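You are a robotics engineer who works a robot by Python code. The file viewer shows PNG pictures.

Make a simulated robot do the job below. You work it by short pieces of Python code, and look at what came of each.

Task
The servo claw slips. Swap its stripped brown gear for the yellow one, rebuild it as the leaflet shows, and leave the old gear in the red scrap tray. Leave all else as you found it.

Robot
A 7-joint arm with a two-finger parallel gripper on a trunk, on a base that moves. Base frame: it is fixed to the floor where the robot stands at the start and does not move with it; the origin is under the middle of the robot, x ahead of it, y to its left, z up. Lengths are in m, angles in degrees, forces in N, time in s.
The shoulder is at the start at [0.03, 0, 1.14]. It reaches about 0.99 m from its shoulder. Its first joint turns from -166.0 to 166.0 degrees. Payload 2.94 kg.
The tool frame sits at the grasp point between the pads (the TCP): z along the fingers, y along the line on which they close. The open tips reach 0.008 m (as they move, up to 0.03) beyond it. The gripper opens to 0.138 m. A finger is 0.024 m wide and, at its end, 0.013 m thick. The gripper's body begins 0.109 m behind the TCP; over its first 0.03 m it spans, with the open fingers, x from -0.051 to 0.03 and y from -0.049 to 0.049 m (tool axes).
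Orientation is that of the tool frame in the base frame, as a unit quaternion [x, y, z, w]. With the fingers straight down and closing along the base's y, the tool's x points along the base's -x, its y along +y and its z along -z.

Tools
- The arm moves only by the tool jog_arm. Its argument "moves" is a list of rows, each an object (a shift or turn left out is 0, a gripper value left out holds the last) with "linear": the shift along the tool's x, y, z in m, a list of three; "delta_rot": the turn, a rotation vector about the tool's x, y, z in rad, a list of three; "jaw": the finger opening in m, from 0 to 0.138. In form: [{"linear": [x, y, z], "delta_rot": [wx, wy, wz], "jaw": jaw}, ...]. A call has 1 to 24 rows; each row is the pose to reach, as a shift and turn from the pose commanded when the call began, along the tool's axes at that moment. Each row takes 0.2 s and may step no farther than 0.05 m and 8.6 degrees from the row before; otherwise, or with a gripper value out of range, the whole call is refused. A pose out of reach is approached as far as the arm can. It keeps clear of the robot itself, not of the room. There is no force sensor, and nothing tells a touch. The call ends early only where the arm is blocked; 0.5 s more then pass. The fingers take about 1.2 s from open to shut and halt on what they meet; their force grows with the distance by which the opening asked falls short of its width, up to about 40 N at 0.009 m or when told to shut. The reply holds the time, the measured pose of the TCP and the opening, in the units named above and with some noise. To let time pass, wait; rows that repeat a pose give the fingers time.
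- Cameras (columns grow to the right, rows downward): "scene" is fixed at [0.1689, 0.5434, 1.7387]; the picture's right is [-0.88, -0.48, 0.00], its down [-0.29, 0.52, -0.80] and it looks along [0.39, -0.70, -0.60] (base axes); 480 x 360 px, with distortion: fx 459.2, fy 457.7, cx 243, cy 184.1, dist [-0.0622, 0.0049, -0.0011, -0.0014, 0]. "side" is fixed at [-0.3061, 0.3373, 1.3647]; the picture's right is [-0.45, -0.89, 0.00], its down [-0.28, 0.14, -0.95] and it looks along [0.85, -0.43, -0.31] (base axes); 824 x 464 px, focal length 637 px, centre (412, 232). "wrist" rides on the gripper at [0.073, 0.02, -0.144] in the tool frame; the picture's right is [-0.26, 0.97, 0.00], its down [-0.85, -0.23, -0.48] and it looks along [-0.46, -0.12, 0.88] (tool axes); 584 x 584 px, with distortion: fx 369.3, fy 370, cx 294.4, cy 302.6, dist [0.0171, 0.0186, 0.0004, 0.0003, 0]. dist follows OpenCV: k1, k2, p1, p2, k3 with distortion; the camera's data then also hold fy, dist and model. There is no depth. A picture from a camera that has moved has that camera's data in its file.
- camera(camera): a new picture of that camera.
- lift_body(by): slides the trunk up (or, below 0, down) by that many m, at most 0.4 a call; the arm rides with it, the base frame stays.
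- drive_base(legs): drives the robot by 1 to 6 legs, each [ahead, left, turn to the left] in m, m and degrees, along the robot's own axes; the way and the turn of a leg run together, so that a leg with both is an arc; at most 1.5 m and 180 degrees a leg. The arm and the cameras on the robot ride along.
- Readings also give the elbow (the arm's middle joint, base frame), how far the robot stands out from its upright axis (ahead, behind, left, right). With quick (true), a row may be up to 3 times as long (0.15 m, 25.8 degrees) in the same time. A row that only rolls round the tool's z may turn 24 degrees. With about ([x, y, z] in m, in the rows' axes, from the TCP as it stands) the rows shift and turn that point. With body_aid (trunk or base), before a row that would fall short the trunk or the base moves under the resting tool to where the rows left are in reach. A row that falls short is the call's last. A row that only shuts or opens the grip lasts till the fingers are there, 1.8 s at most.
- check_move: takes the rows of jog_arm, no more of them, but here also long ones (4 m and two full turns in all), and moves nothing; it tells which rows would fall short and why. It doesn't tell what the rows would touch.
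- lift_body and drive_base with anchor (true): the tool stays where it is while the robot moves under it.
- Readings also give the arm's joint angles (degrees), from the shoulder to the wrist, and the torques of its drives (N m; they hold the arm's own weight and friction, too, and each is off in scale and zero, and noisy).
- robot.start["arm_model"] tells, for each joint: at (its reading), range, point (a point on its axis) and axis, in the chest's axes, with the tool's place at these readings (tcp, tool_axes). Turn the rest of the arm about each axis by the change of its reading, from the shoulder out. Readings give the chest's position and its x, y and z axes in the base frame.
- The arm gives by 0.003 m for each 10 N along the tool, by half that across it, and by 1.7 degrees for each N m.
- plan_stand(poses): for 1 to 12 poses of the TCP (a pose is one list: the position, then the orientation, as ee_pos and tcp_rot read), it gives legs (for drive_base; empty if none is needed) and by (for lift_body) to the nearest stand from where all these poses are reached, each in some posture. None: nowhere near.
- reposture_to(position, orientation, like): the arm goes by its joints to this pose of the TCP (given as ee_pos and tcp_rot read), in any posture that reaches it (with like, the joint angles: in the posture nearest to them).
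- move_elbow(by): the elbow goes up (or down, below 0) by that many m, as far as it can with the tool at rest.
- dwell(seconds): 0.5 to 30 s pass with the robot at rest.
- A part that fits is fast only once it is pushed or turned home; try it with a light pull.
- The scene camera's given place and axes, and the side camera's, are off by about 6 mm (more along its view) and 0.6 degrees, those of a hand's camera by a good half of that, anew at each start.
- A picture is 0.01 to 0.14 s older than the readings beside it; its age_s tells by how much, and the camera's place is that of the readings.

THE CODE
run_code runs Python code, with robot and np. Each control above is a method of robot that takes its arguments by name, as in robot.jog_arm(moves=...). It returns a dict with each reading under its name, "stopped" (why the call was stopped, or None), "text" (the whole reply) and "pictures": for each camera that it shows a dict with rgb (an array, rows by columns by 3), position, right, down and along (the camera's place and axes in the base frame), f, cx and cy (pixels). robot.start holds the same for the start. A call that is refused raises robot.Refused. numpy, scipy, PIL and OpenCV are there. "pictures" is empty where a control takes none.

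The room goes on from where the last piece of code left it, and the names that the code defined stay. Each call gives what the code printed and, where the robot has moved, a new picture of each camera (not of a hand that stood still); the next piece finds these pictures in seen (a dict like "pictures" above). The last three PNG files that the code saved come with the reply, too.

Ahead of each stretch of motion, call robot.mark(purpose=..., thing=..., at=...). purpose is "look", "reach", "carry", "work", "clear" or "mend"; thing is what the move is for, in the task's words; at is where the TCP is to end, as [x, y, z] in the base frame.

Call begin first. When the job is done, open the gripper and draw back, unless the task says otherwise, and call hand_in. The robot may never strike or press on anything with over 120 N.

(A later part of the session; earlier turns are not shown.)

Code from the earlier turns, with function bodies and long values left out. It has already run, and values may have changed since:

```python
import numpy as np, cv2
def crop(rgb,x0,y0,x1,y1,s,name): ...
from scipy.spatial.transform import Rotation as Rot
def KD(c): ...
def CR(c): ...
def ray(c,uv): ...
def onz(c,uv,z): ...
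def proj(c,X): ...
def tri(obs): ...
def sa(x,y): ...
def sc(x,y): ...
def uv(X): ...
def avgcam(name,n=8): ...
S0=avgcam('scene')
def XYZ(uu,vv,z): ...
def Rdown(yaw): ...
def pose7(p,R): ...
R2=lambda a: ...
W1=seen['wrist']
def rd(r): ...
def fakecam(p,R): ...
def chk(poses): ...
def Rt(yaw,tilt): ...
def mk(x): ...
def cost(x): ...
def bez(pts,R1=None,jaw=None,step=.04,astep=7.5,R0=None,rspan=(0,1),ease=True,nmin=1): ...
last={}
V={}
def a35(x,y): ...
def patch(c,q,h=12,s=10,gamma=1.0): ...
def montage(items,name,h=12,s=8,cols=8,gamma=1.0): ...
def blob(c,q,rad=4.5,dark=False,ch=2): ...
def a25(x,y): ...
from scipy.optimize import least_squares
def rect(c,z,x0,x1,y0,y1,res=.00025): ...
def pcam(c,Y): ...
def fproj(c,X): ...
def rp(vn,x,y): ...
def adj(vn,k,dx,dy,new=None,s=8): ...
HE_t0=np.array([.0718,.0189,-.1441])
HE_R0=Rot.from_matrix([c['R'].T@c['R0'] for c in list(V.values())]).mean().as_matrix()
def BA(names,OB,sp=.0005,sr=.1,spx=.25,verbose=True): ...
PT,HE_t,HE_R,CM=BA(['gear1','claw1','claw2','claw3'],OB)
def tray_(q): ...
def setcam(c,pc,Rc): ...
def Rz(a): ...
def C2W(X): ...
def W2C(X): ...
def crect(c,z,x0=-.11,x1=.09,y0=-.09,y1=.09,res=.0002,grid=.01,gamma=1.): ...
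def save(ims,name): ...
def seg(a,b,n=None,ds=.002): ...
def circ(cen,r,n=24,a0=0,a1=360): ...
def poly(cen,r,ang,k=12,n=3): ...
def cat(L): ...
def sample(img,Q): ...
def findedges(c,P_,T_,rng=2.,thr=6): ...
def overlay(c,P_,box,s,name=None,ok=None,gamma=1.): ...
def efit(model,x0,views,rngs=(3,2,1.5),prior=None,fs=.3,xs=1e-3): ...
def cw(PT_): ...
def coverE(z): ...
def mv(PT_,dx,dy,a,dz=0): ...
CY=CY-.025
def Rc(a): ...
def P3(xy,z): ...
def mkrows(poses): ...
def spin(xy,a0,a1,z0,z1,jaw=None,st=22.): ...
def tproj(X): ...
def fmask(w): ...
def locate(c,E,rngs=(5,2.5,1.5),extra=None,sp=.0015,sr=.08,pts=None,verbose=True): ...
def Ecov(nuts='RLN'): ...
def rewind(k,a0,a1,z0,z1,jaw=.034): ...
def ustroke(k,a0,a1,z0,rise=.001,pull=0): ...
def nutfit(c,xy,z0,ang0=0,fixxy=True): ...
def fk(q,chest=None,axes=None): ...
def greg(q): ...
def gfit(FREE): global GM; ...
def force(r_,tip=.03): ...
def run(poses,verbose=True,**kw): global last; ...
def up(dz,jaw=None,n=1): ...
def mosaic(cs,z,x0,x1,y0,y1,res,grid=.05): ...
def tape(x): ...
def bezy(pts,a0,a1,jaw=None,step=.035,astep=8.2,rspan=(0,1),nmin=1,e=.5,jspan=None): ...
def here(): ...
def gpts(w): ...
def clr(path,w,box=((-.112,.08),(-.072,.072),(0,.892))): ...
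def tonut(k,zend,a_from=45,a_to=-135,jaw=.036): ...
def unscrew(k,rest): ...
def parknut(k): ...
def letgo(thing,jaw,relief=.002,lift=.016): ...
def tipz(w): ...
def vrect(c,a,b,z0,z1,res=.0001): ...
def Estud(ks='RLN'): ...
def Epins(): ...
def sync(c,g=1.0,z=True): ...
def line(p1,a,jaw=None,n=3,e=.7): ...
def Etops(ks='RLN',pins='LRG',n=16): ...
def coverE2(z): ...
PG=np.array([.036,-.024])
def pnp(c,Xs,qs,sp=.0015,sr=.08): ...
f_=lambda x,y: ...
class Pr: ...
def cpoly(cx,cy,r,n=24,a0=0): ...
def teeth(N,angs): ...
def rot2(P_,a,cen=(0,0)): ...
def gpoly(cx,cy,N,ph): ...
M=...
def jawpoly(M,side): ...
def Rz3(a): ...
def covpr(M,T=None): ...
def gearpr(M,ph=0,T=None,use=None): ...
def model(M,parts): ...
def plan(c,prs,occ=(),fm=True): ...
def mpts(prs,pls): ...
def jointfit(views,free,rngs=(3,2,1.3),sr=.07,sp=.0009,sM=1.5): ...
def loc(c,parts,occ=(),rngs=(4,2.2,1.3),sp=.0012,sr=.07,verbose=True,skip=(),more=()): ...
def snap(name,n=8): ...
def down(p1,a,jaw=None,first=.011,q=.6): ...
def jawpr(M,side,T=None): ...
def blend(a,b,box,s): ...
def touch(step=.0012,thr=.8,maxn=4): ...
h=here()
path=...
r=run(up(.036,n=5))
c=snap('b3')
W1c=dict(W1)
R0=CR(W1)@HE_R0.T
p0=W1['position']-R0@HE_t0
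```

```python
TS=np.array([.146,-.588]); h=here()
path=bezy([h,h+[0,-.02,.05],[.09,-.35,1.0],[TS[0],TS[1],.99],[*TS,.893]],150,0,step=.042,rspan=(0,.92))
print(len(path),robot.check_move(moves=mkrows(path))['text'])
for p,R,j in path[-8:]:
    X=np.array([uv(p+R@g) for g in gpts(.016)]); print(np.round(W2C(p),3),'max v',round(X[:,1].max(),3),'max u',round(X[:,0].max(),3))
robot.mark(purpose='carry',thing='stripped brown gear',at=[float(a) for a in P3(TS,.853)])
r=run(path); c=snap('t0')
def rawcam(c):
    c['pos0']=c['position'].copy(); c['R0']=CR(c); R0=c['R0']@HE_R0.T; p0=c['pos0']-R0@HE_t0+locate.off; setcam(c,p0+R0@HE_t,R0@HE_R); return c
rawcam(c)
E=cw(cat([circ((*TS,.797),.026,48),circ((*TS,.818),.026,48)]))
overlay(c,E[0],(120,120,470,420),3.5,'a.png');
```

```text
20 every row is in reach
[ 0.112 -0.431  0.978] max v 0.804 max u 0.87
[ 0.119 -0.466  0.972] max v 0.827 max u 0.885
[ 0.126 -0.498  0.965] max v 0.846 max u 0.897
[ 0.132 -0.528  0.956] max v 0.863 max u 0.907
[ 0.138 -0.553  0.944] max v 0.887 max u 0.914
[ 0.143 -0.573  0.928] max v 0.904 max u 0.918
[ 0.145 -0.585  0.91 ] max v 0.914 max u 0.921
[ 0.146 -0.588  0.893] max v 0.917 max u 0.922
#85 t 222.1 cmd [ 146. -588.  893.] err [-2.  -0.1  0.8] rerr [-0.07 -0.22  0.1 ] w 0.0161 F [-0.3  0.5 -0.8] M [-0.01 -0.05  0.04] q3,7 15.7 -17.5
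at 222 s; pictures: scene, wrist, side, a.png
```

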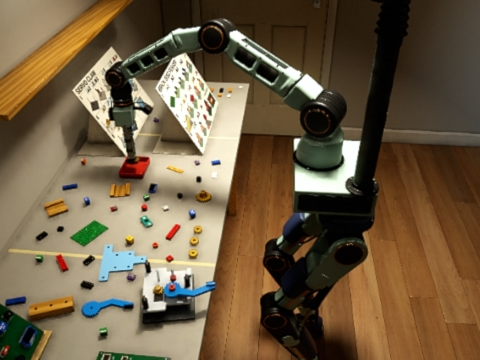

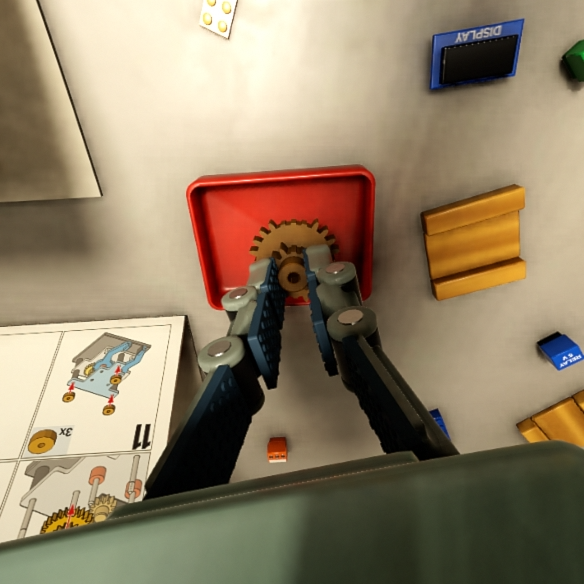

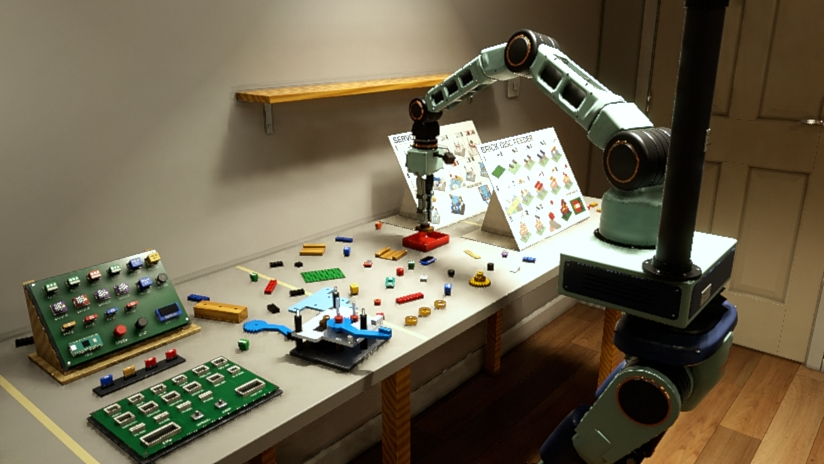

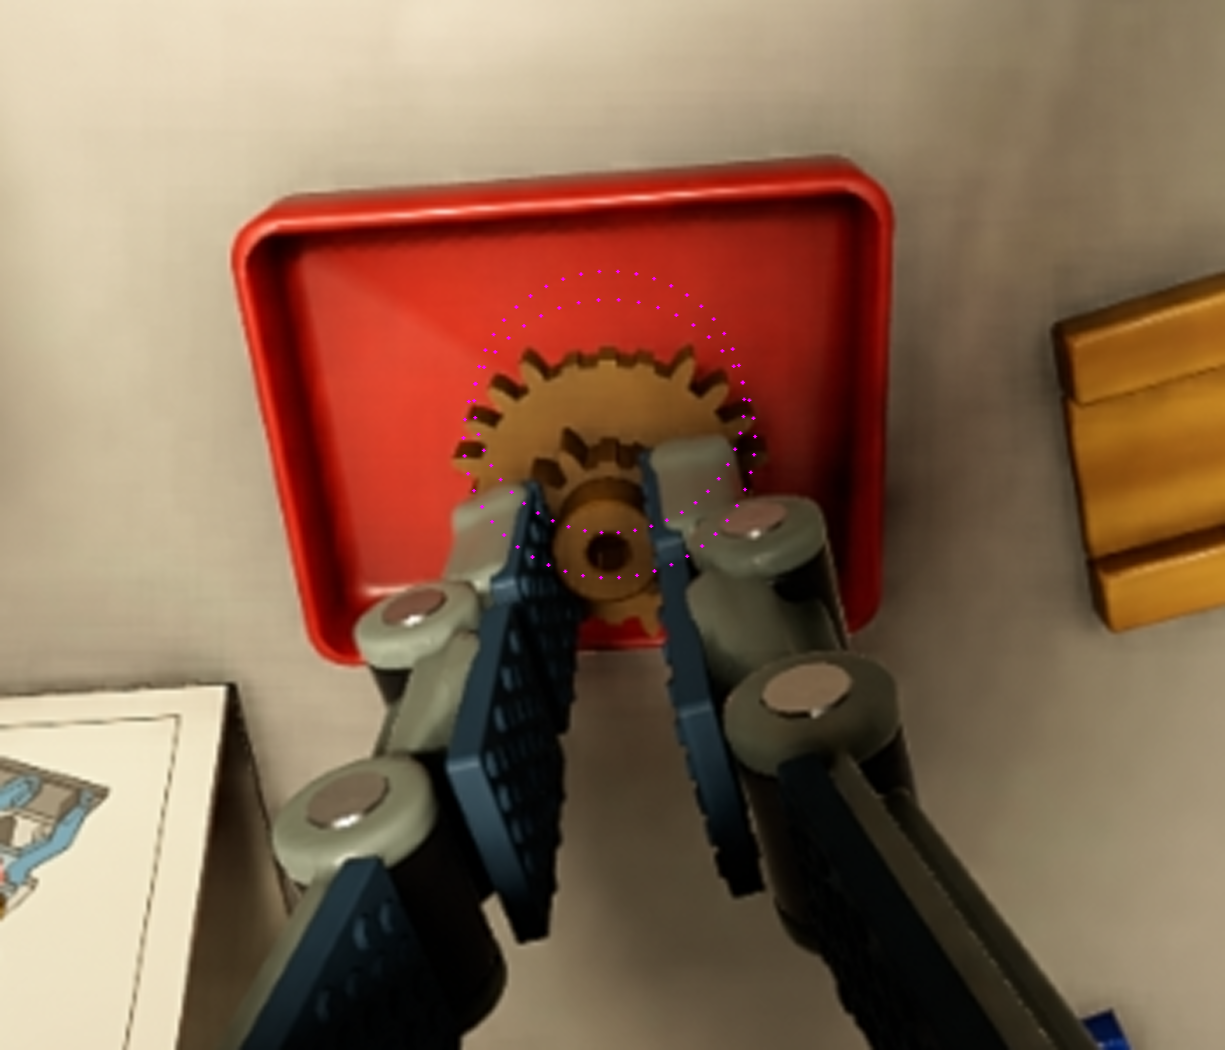

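```python
TS=np.array([.146,-.591])
r=run(down([*TS,.8525],0))
if force(r)[0][2]<.8: print(touch(.0015,thr=.8,maxn=4))
c=rawcam(snap('t1'))
ZT2=793.8
def gearT(x,y,zb,a): return (Rz(a),np.array([x,y,zb-M['zm']]))
def objfit(cs,mk,x0,rngs=(3,2,1.3),prior=None,occ=(),verbose=True,fm=True):
    x=np.array(x0,float)
    for rng in rngs:
        prs=mk(x); data=[]
        for c in cs:
            pls=plan(c,prs,occ,fm); E=mpts(prs,pls); tq,n,ok,st=findedges(c,E[0],E[1],rng); data.append((pls,tq,n,ok)); c['oE']=E;c['ook']=ok
        npri=len(prior(x)) if prior else 0
        def f(x):
            prs=mk(x)
            return np.concatenate([((fproj(c,mpts(prs,d[0])[0])-d[1])*d[2]).sum(1)[d[3]] for c,d in zip(cs,data)]+([prior(x)] if prior else []))
        def loss(z):
            rho=np.array([np.log1p(z),1/(1+z),-1/(1+z)**2])
            if npri: rho[0,-npri:]=z[-npri:];rho[1,-npri:]=1;rho[2,-npri:]=0
            return rho
        s=least_squares(f,x,loss=loss,f_scale=.3 if rng<2.5 else .8,max_nfev=20); x=s.x
    for c,d in zip(cs,data): c['oE']=mpts(mk(x),d[0])
    med=float(np.median(np.abs(s.fun[:len(s.fun)-npri])))
    if verbose: print('  obj',np.round(x,2),'n',len(s.fun)-npri,'med',round(med,3))
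    return x,med,len(s.fun)-npri
save([crect(V['gear1'],z,x0=-.125,x1=-.055,y0=-.445,y1=-.375,res=.0001,gamma=2.5) for z in(.8023,.8118)],'a.png')
```

```text
#86 t 223.5 cmd [ 146.  -591.   852.5] err [-1.2  0.6  0.9] rerr [-0.21 -0.29  0.24] w 0.0161 F [-0.3  0.4  1.7] M [ 0.01 -0.02  0.08] q3,7 14.9 -17.4
at 224 s; pictures: scene, wrist, side, a.png
```

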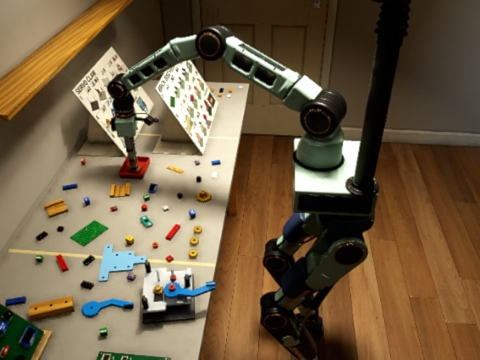

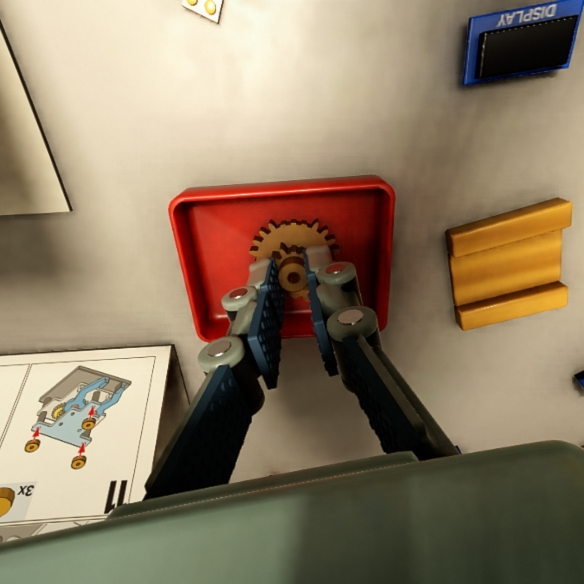

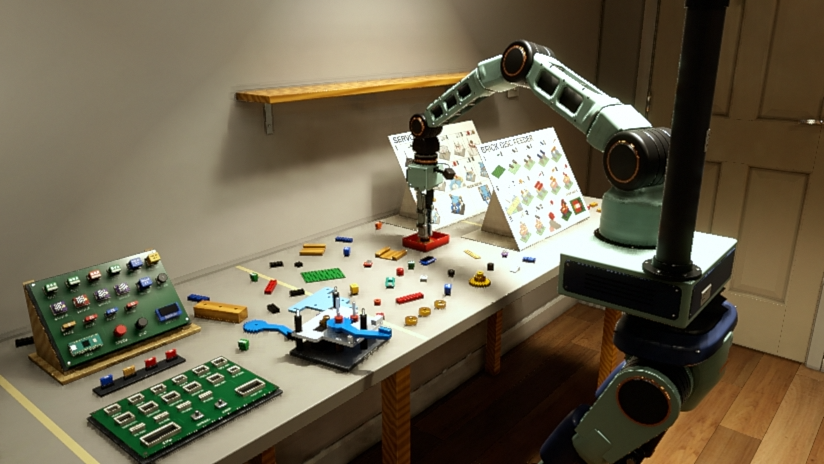

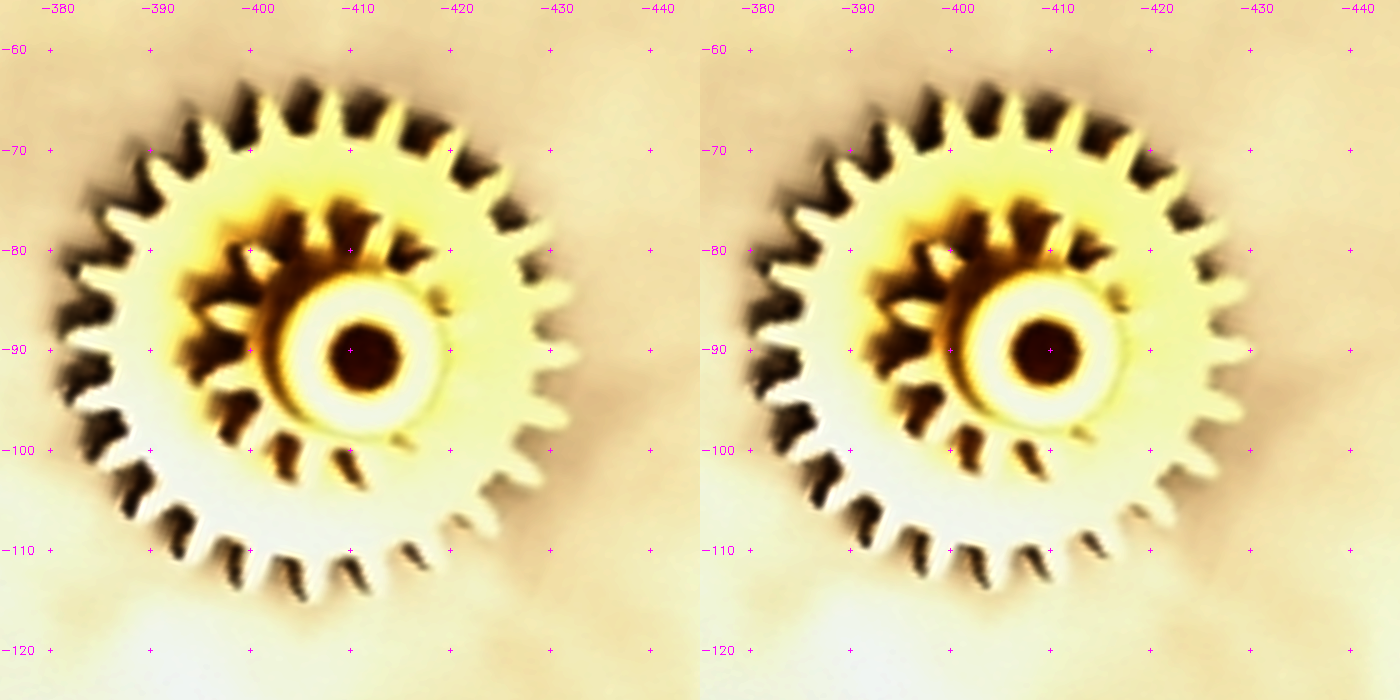

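```python
letgo('stripped brown gear',.028,0,.016)
GY=np.array([-.0897,-.4072]); h=here()
path=bezy([h,[h[0],h[1],.92],[h[0]-.03,h[1]+.03,.94],[*GY,.94],[*GY,.885]],0,-17,.028)+[(P3(GY,z),Rc(-17),None) for z in(.881,.8793,.879)]
robot.mark(purpose='reach',thing='yellow gear',at=[float(a) for a in P3(GY,.85)])
r=run(path); c=rawcam(snap('y0'))
def gearpr(M,ph=0,T=None,use=None,bot=False):
    if T is None: T=(Rz(ph),np.array([36.,-24,0]))
    return [Pr(gpoly(0,0,24,0),M['zm'],M['zg'],use,name='big',T=T,trim=.3,topall=True),Pr(gpoly(0,0,12,15),M['zg'],M['zj'],use,name='small',T=T,trim=.3,topall=True),Pr(cpoly(0,0,8),M['zj'],M['zh'],name='hub',T=T,topall=True),
            Pr(cpoly(0,0,3.3,16),M['zh']-.05,M['zh'],name='bore',T=T)]
mk=lambda x:gearpr(M,T=gearT(*x))
xg,_,_=objfit([c],mk,[-89.7,-407.2,ZT2,-2],rngs=(4,3,2,1.3),prior=lambda x:np.array([(x[2]-ZT2)/1.5*.6]))
overlay(c,c['oE'][0],(230,180,360,310),8,'a.png',c['ook']);
```

```text
#87 t 224.6 cmd [ 146.  -591.   868.5] err [-1.1  0.9 -1.5] rerr [-0.21 -0.29  0.24] w 0.0276 F [-0.  -0.5 -0.4] M [ 0.04 -0.03  0.03] q3,7 15.0 -17.5 
#88 t 228.0 cmd [ -89.7 -407.2  879. ] err [-0.7  0.7 -0.6] rerr [ 0.   -0.26 -0.07] w 0.0276 F [0.2 0.2 0.8] M [0.01 0.06 0.  ] q3,7 12.4 13.7 
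  obj [ -91.23 -406.8   793.44   -2.18] n 144 med 0.351
at 228 s; pictures: scene, wrist, side, a.png
```

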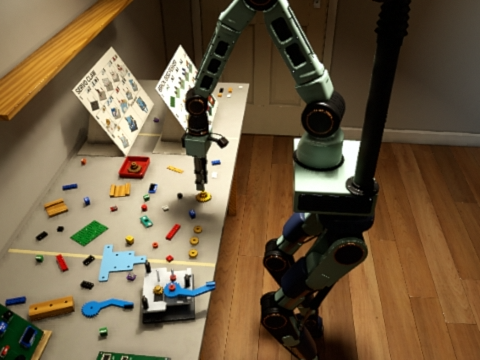

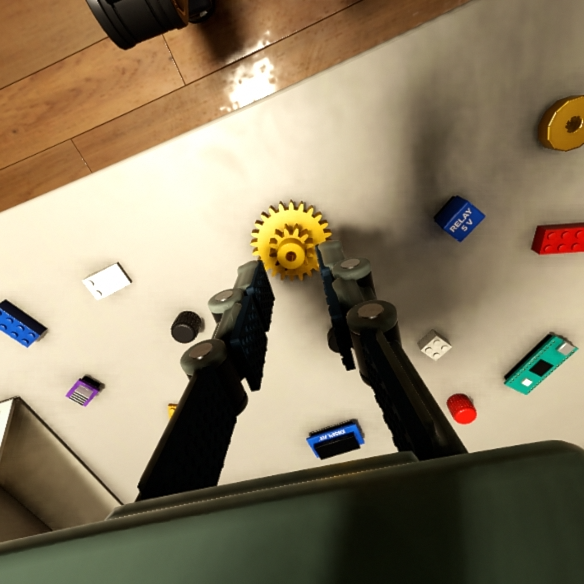

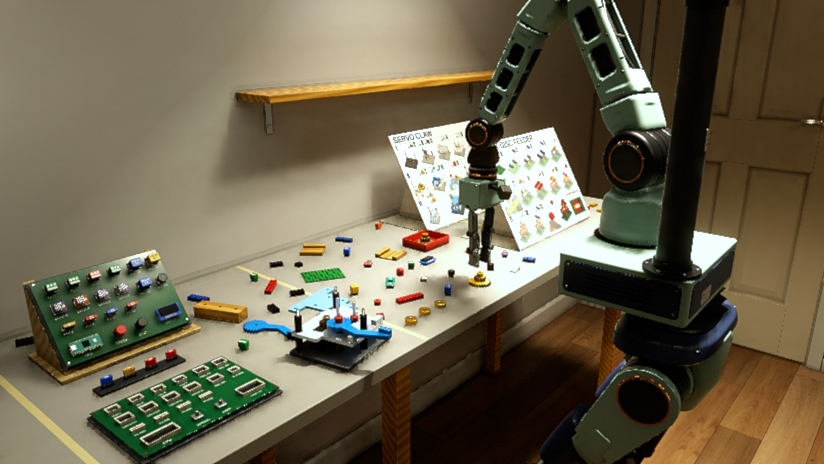

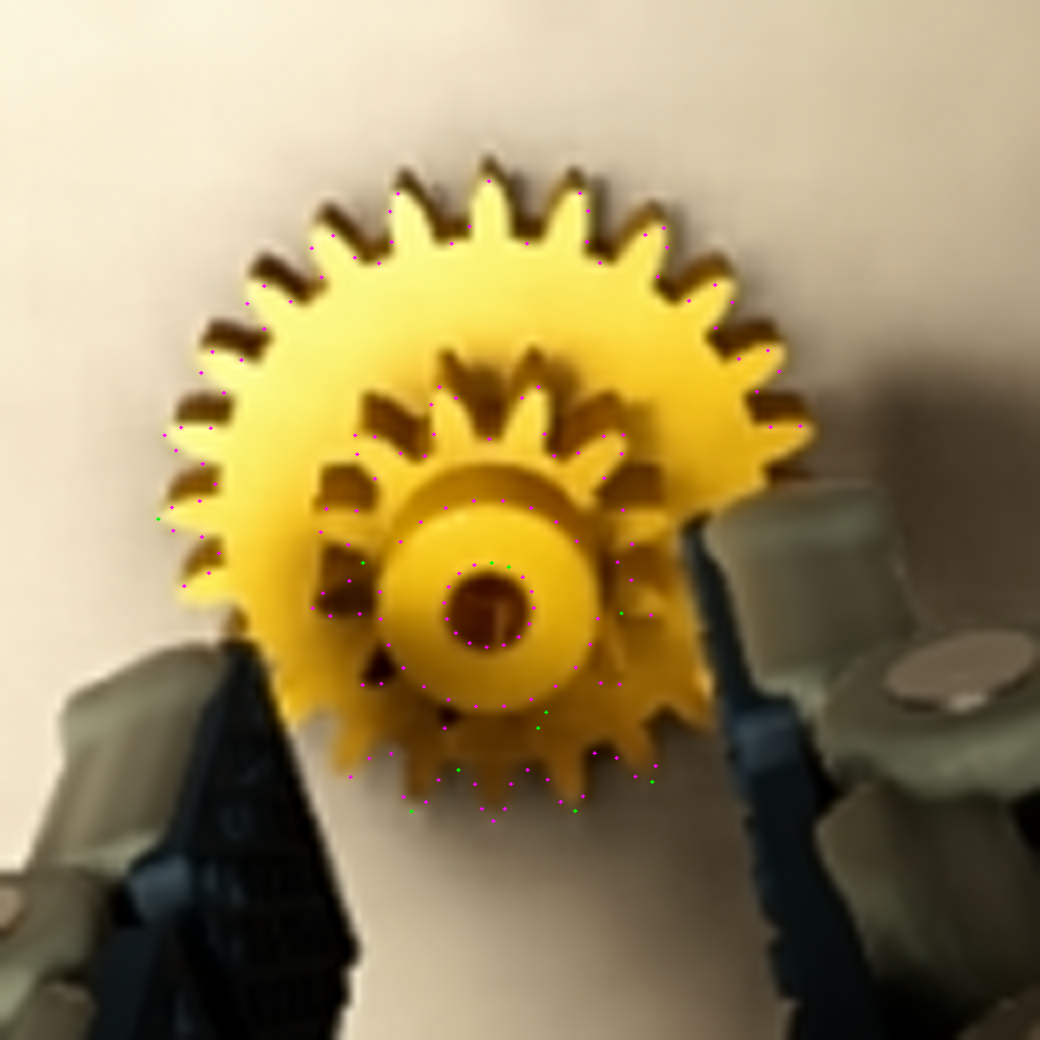

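```python
for k,parts in [('j1',['jaw','brown']),('j2',['jaw','brown'])]: loc(V[k],parts,verbose=False)
def teeth2(N,angs,d,dt):
    L=[]
    for a in angs:
        wr=(1.55 if N>12 else 1.35)-d
        for r_,w_ in [(N-2.5,-wr),(N-.3,-1.38+d),(N+1.9-dt,-.5+d*.6),(N+1.9-dt,.5-d*.6),(N-.3,1.38-d),(N-2.5,wr)]:
            b=np.radians(a); L.append((r_*np.cos(b)-w_*np.sin(b),r_*np.sin(b)+w_*np.cos(b)))
    return np.array(L)
GM_=dict(hb=8.4,hs=18.2,hh=27.5,d=.1,dt=.1,rh=8.,rb=3.2)
def gear2(x,y,zb,a,G=None,big=None,small=None,bore=True,tilt=(0,0)):
    G=G or GM_; T=(Rot.from_rotvec([tilt[0],tilt[1],0],degrees=True).as_matrix()@Rz(a),np.array([x,y,zb]))
    ub=np.repeat(np.ones(24,bool) if big is None else big,6); us=np.repeat(np.ones(12,bool) if small is None else small,6)
    return [Pr(teeth2(24,np.arange(24)*15,G['d'],G['dt']),0,G['hb'],ub,name='big',T=T,trim=.3,topall=True,ds=1.1),Pr(teeth2(12,np.arange(12)*30+15,G['d'],G['dt']),G['hb'],G['hs'],us,name='small',T=T,trim=.3,topall=True,ds=1.1),
            Pr(cpoly(0,0,G['rh'],32),G['hs'],G['hh'],name='hub',T=T,topall=True),Pr(cpoly(0,0,G['rb'],16),G['hh']-.05,G['hh'],None if bore else False,name='bore',T=T)]
bigok=np.isin(np.arange(24)*15,[0,15,30,345,60,75,90,105,285,270,255,240]); smok=np.isin(np.arange(12)*30+15,[15,345,105,165,195,225,255])
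keys=['hb','hs','hh','d','dt','rh']
occ=model(M,['jaw'])
x,_,_=objfit([V[k] for k in['in1','sp0','j0','j1']],lambda x:gear2(x[0],x[1],M['zm'],x[2],dict(GM_,**dict(zip(keys,x[3:]))),bigok,smok,False),[36,-24,0]+[GM_[k] for k in keys],occ=occ,rngs=(2,1.5,1.3))
GB=dict(GM_,**dict(zip(keys,x[3:])))
x2,_,_=objfit([V['y0']],lambda x:gear2(x[0],x[1],x[2],x[3],dict(GB,rb=x[4])),[-91.2,-406.8,793.5,-2.2,3.2],rngs=(2.4,1.5,1.3))
save([overlay(V['j0'],V['j0']['oE'][0],(95,35,225,165),6,None,V['j0']['ook']),overlay(V['y0'],V['y0']['oE'][0],(230,180,360,310),6,None,V['y0']['ook'])],'a.png')
print(W2C(V['y0']['tp'])*1000)
```

```text
obj [ 36.14 -24.03   0.35   7.64  18.92  27.94   0.01   0.17   7.63] n 357 med 0.179
  obj [ -90.95 -406.91  792.25   -2.03    3.  ] n 174 med 0.172
[ -89.9548 -405.4984  877.5411]
at 228 s; pictures: a.png
```

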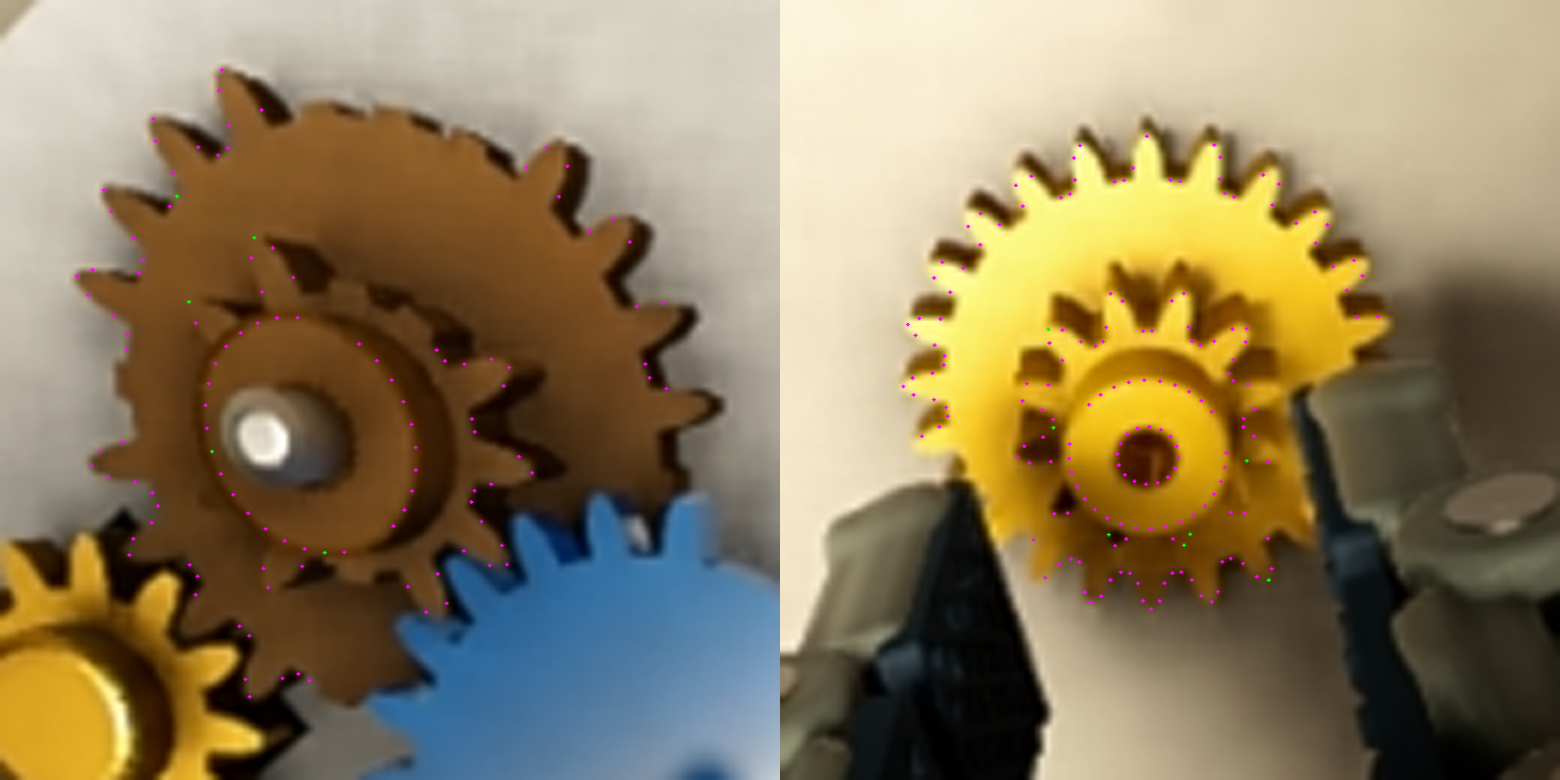

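```python
GM_=dict(GB,rb=3.0); GM_={k:float(v_) for k,v_ in GM_.items()}
tgt=here()+np.array([-.0010,-.0014,-.0285])
r=run(down(tgt,-17)); c=rawcam(snap('y1'))
def gearfit(c,x0,sz=1.0,rngs=(3,2,1.3)):
    z0=x0[2]
    x,med,n=objfit([c],lambda x:gear2(*x),x0,rngs=rngs,prior=lambda x:np.array([(x[2]-z0)/sz*.6]))
    t=c['tR'].T@(C2W(x[:3]/1000)-c['tp'])*1000; yaw=np.degrees(np.arctan2(*(-c['tR'][[1,0],0])))-CY
    print('   in tool frame',np.round(t,2),'phase rel. to tool yaw',round((x[3]-yaw+15)%30-15,2),'tool yaw',round(yaw,2)); return x,t,x[3]-yaw
tp=W2C(c['tp'])*1000
x,t,ph=gearfit(c,[tp[0],tp[1],tp[2]-56.7,-2])
if abs(force(r)[0][2])<2.5 and np.abs(t[:2]).max()<1.2:
    r=run(up(0,.006)); c=rawcam(snap('y2')); tp=W2C(c['tp'])*1000; x,t,ph=gearfit(c,[tp[0],tp[1],tp[2]-t[2],-2])
save([overlay(c,c['oE'][0],(230,190,360,320),6,None,c['ook']),blend(V['t0'],c,(230,190,360,320),6)],'a.png')
```

```text
#89 t 229.3 cmd [ -90.7 -408.6  850.5] err [-0.9  2.  -0.6] rerr [ 0.   -0.26 -0.07] w 0.0276 F [ 0.2 -0.2  0.1] M [-0.    0.07 -0.02] q3,7 10.0 15.2 
  obj [ -91.34 -409.08  792.38   -2.24] n 143 med 0.189
   in tool frame [-0.28 -0.38 56.77] phase rel. to tool yaw 14.83 tool yaw -17.07
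#90 t 230.1 cmd [ -90.7 -408.6  850.5] err [-0.8  2.  -0.7] rerr [ 0.   -0.26 -0.07] w 0.016 F [ 0.2 -0.   0.2] M [0.   0.02 0.  ] q3,7 10.0 15.2 
  obj [ -91.45 -408.88  792.47   -2.43] n 82 med 0.169
   in tool frame [-0.09 -0.23 56.6 ] phase rel. to tool yaw 14.63 tool yaw -17.06
at 230 s; pictures: scene, wrist, side, a.png
```

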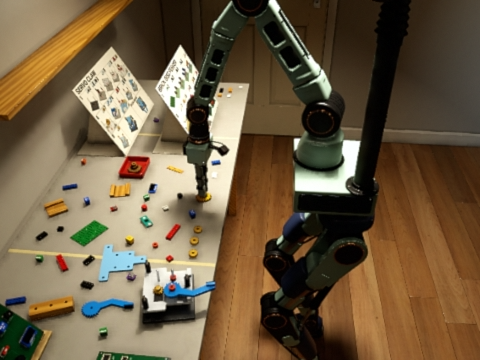

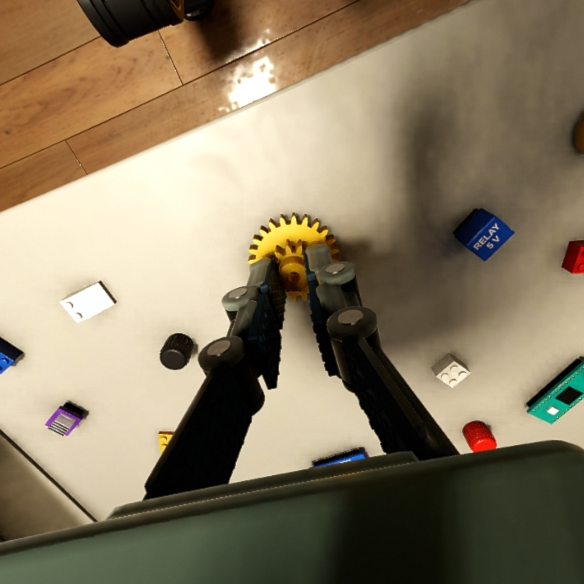

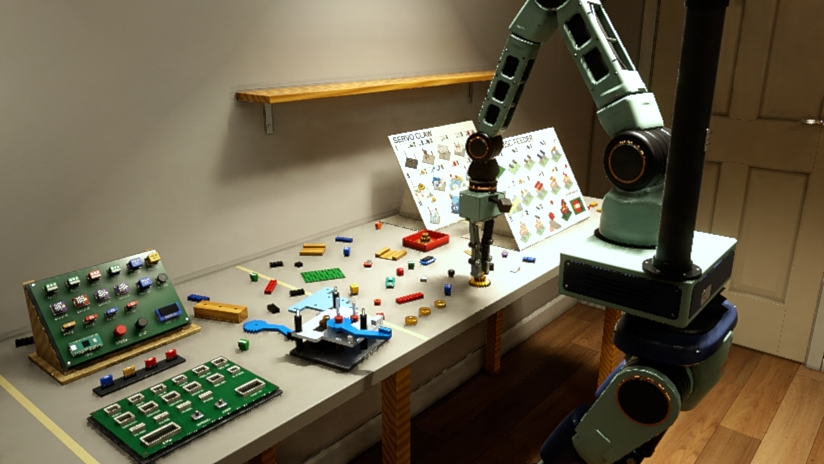

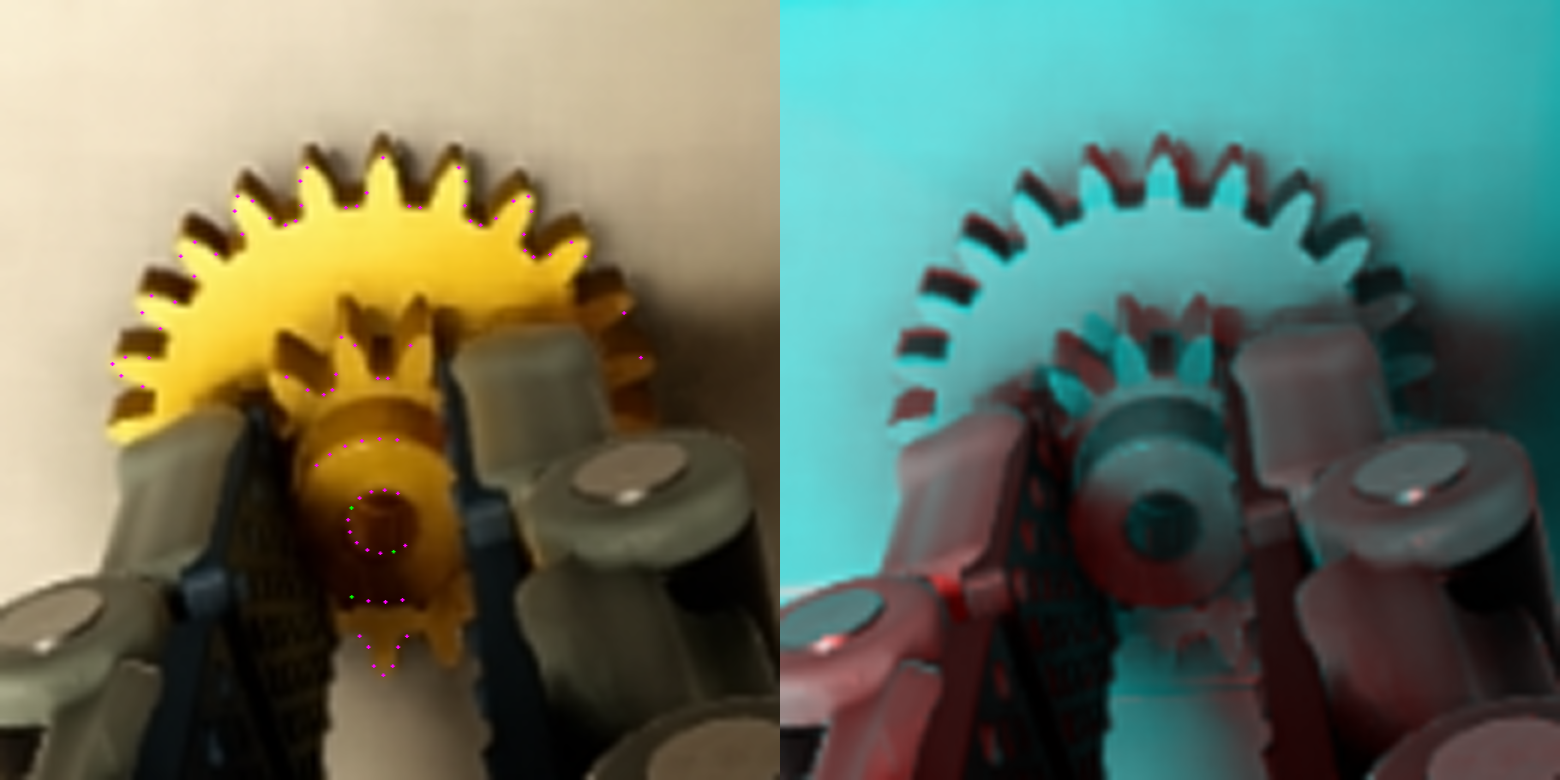

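```python
h=here(); AG=-44.4
path=bezy([h,[h[0],h[1],.93],[h[0]+.02,h[1]+.06,.99],[PG[0],PG[1]-.03,.99],[*PG,.98],[*PG,.947]],-17,AG,step=.035)+[(P3(PG,z),Rc(AG),None) for z in(.943,.9415,.941,.941)]
gp=np.c_[cpoly(0,0,.026),np.full(24,-.057)]
for p,R,j in path:
    X=W2C(p)+gp; print(int(1000*np.linalg.norm(np.maximum(0,np.maximum(np.array([-.105,-.072,0])-X,X-np.array([.077,.072,.8845]))),axis=1).min()),end=' ')
robot.mark(purpose='carry',thing='yellow gear',at=[float(a) for a in P3(PG,.897)])
r=run(path); c=snap('y3',12)
def heldgear(c,t=np.array([-.09,-.23,56.6]),ph=14.63):
    X=W2C(c['tp']+c['tR']@t/1000)*1000; yaw=np.degrees(np.arctan2(*(-c['tR'][[1,0],0])))-CY; return [*X,yaw+ph]
loc(c,[],occ=lambda c:gear2(*heldgear(c)))
x,t,ph=gearfit(c,heldgear(c),sz=.3)
overlay(c,np.vstack([c['E'][0],c['oE'][0]]),(120,20,480,340),4,'a.png',np.r_[c['ok'],c['ook']]);
```

```text
309 303 291 271 246 217 187 156 126 95 68 45 36 33 29 20 5 1 0 0 0 #91 t 234.4 cmd [ 36. -24. 941.] err [-2.   0.7  1.8] rerr [ 0.07  0.09 -0.03] w 0.016 F [-0.2  0.2  0.1] M [-0.01  0.    0.03] q3,7 14.7 84.5 
  loc n 391 med 0.173 vs reading [ 0.66 -0.14  1.61] [ 0.05  0.02 -0.13] 
  tool [ 35.53 -22.78 941.24] vs cmd [-0.47  1.22  0.24] rot [ 0.09  0.04 -0.05]
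  obj [ 35.54 -22.94 884.62 -29.62] n 72 med 0.185
   in tool frame [-0.21 -0.15 56.62] phase rel. to tool yaw 14.84 tool yaw -44.45
at 234 s; pictures: scene, wrist, side, a.png
```

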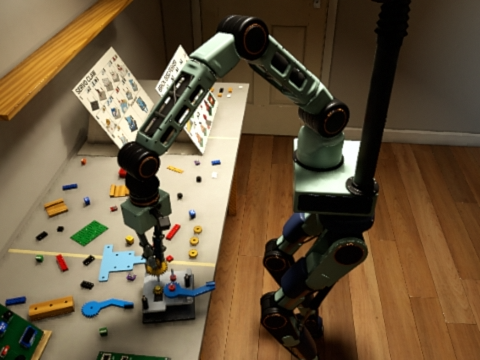

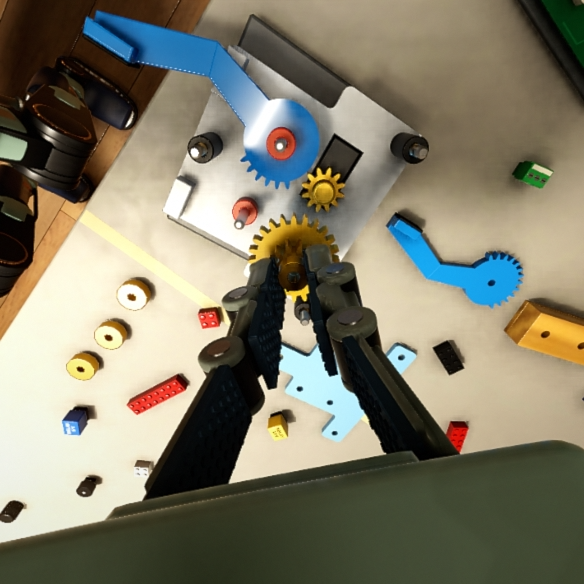

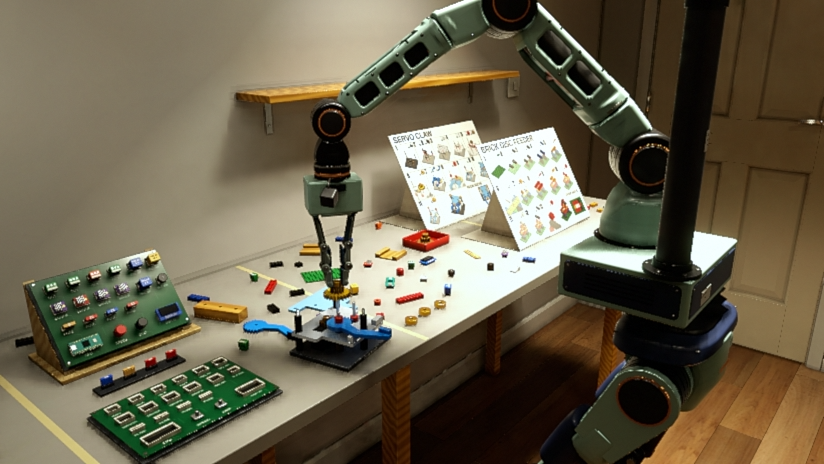

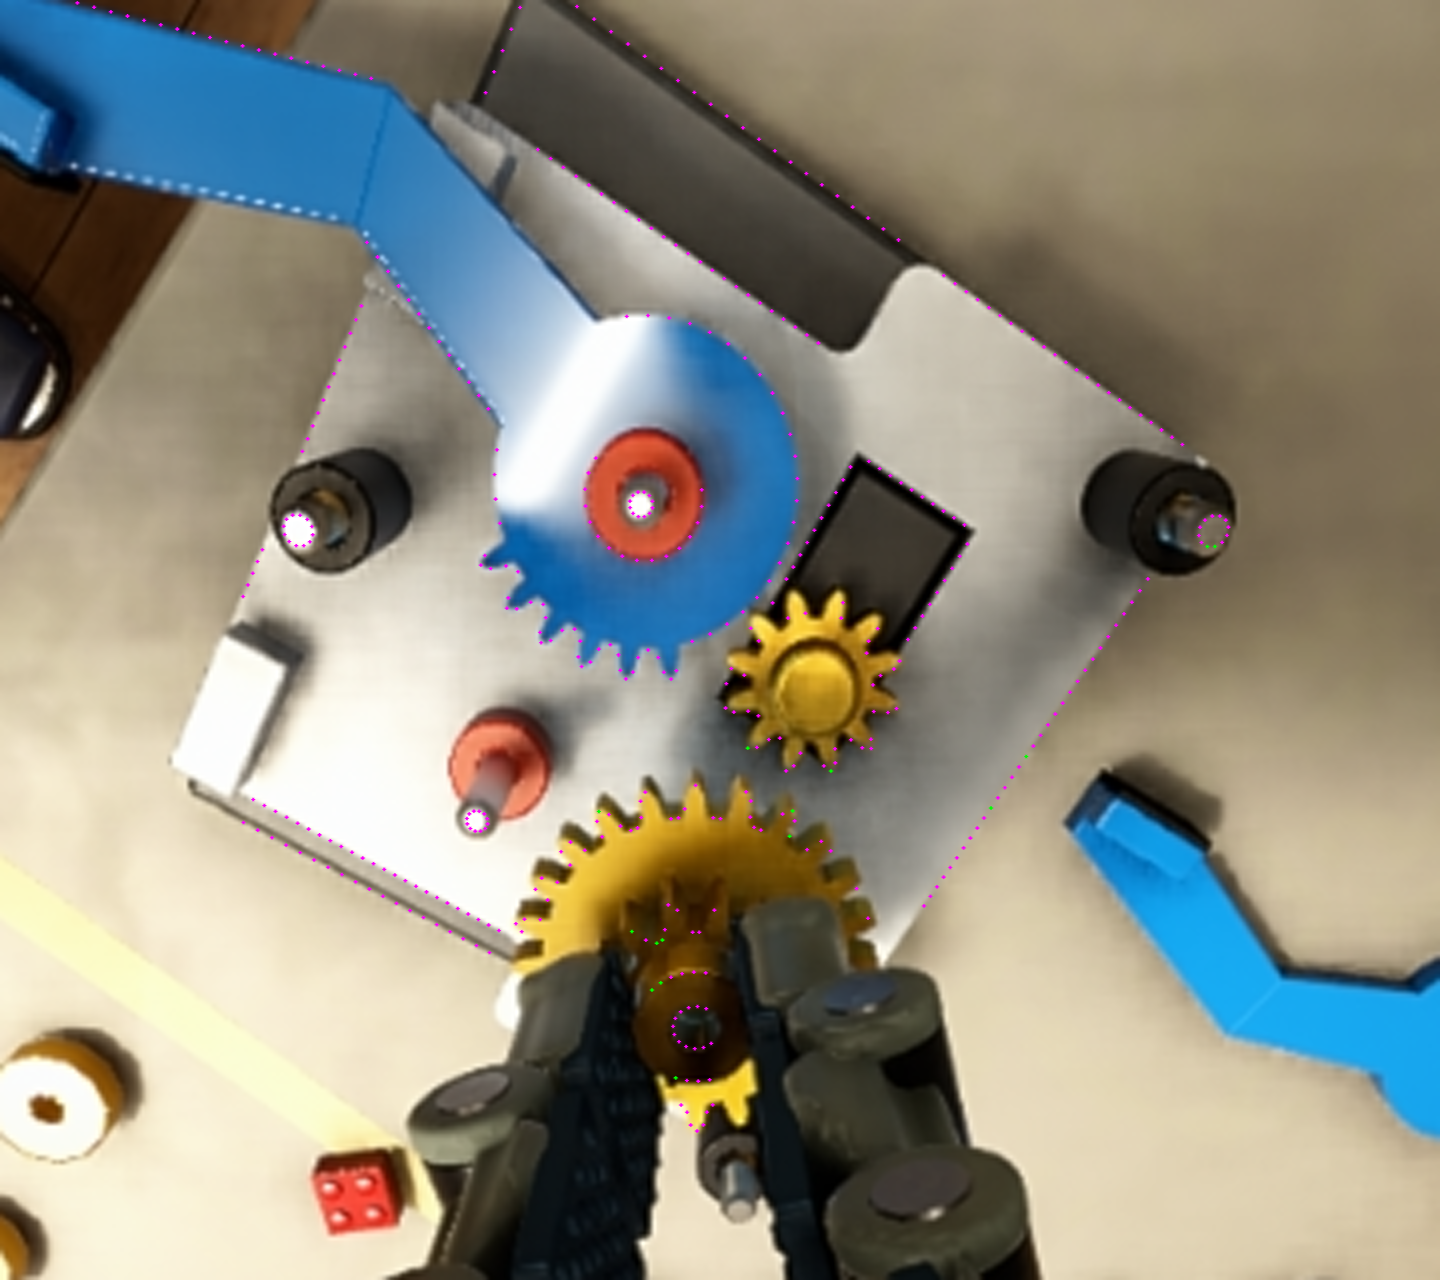

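```python
def pinionfit(cs,a0=15.):
    return objfit(cs,lambda x:[Pr(teeth2(12,np.arange(12)*30,0,.17),M['zm'],x[3],name='p',T=(Rz(x[2]),np.array([x[0],x[1],0])),trim=.3,topall=True,ds=1.1),Pr(cpoly(36,12,7),848,860,False)],[36,12,a0,848.5],rngs=(2,1.3),prior=lambda x:np.array([(x[3]-848.5)*.6]))[0]
pinionfit([V['in1'],V['j1']]); pinionfit([c])
d=np.array([36.03-x[0],-24-x[1],0])/1000
tgt=here()+d+[0,0,-.0042]
r=run([(C2W(tgt+[0,0,dz]),Rc(AG),None) for dz in(.002,.0005,0,0)]); c=snap('y4')
loc(c,[],occ=lambda c:gear2(*heldgear(c))); x,t,ph=gearfit(c,heldgear(c),sz=.3)
```

```text
obj [ 35.91  12.39  14.95 848.24] n 91 med 0.147
  obj [ 36.19  12.24  15.2  848.3 ] n 35 med 0.196
#92 t 235.3 cmd [ 36.5 -25.1 936.8] err [-1.7  0.8  1.2] rerr [-0.02  0.16 -0.03] w 0.016 F [-0.  -0.  -0.5] M [0.03 0.02 0.07] q3,7 14.6 84.6 
  loc n 386 med 0.184 vs reading [ 0.37 -1.06 -0.45] [ 0.06  0.05 -0.14] 
  tool [ 35.2  -23.44 936.92] vs cmd [-1.29  1.61  0.12] rot [ 0.01  0.02 -0.12]
  obj [ 35.21 -23.69 880.31 -29.76] n 71 med 0.181
   in tool frame [-0.2  -0.16 56.6 ] phase rel. to tool yaw 14.76 tool yaw -44.52
at 235 s; pictures: scene, wrist, side
```

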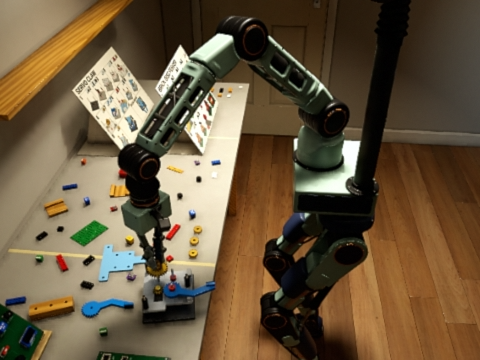

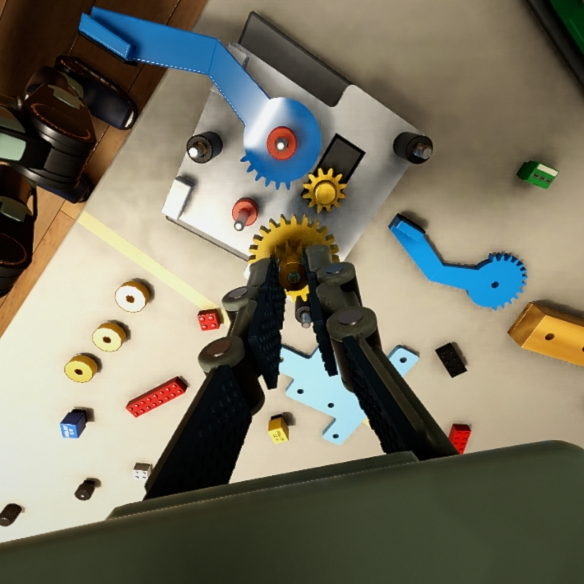

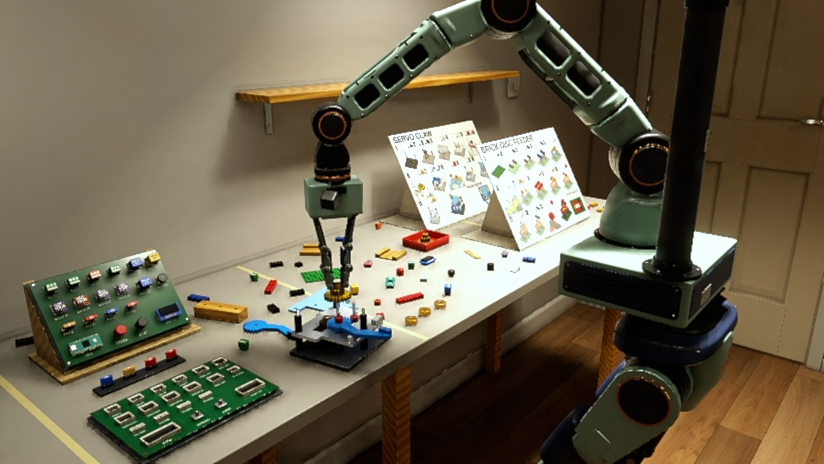

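```python
d=np.array([36.03-x[0],-24-x[1],0])/1000
h=here()+d
r=run([(C2W(h+[0,0,-dz]),Rc(AG),None) for dz in(.0003,.002,.0045,.007,.008,.008)]); c=snap('y5')
loc(c,[],occ=lambda c:gear2(*heldgear(c))); x,t,ph=gearfit(c,heldgear(c),sz=.3)
```

```text
#93 t 236.6 cmd [ 37.3 -25.4 928.8] err [-2.2  0.8  0.8] rerr [ 0.07  0.09 -0.03] w 0.016 F [ 0.2  0.2 -1.1] M [-0.01 -0.03  0.01] q3,7 14.4 84.6 
  loc n 388 med 0.179 vs reading [ 0.1  -1.38 -0.79] [ 0.06  0.06 -0.11] 
  tool [ 35.6  -23.91 929.48] vs cmd [-1.71  1.45  0.68] rot [ 0.05 -0.02 -0.08]
  obj [ 35.64 -24.14 872.88 -29.67] n 72 med 0.188
   in tool frame [-0.21 -0.18 56.59] phase rel. to tool yaw 14.8 tool yaw -44.48
at 237 s; pictures: scene, wrist, side
```

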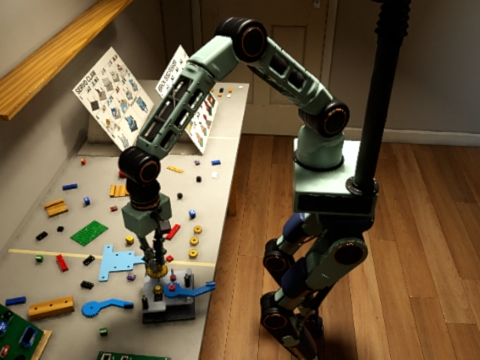

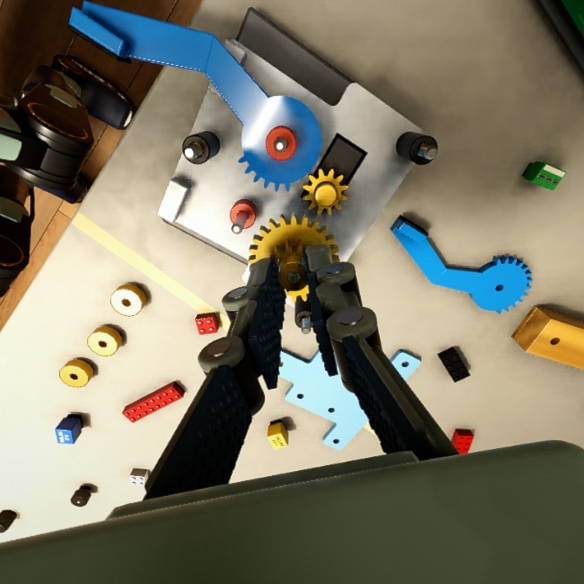

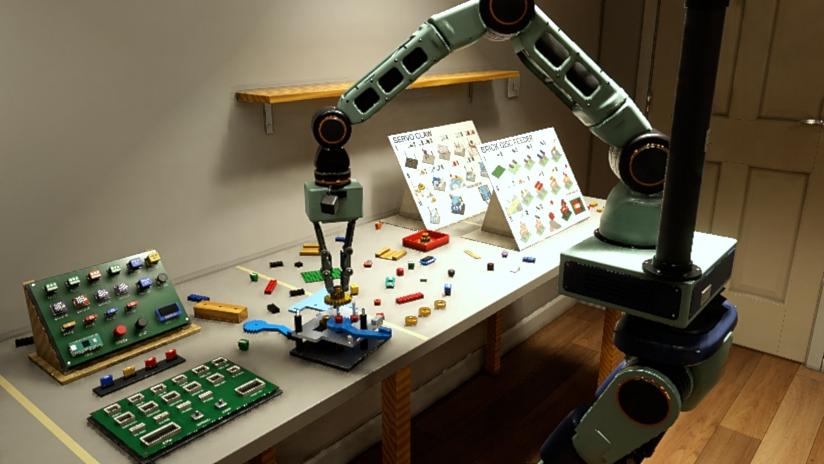

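```python
r=run(down(here()+[.0002,0,-.0232],AG,first=.006)); c=snap('y6')
loc(c,[],occ=lambda c:gear2(*heldgear(c))); x,t,ph=gearfit(c,heldgear(c),sz=.3)
overlay(c,None,(250,160,380,270),9,'a.png');
```

```text
#94 t 238.1 cmd [ 37.5 -25.4 905.6] err [-2.1  0.4 -0.7] rerr [-0.02  0.16 -0.03] w 0.016 F [-0.5  0.3 -0.8] M [ 0.02 -0.03  0.  ] q3,7 13.8 84.9 
  loc n 366 med 0.172 vs reading [-0.14 -1.03  1.48] [ 0.06  0.05 -0.02] 
  tool [ 35.8  -24.28 905.01] vs cmd [-1.71  1.08 -0.59] rot [ 0.03  0.03 -0.09]
  obj [ 35.74 -24.49 848.38 -29.7 ] n 74 med 0.177
   in tool frame [-0.14 -0.2  56.63] phase rel. to tool yaw 14.79 tool yaw -44.49
at 238 s; pictures: scene, wrist, side, a.png
```

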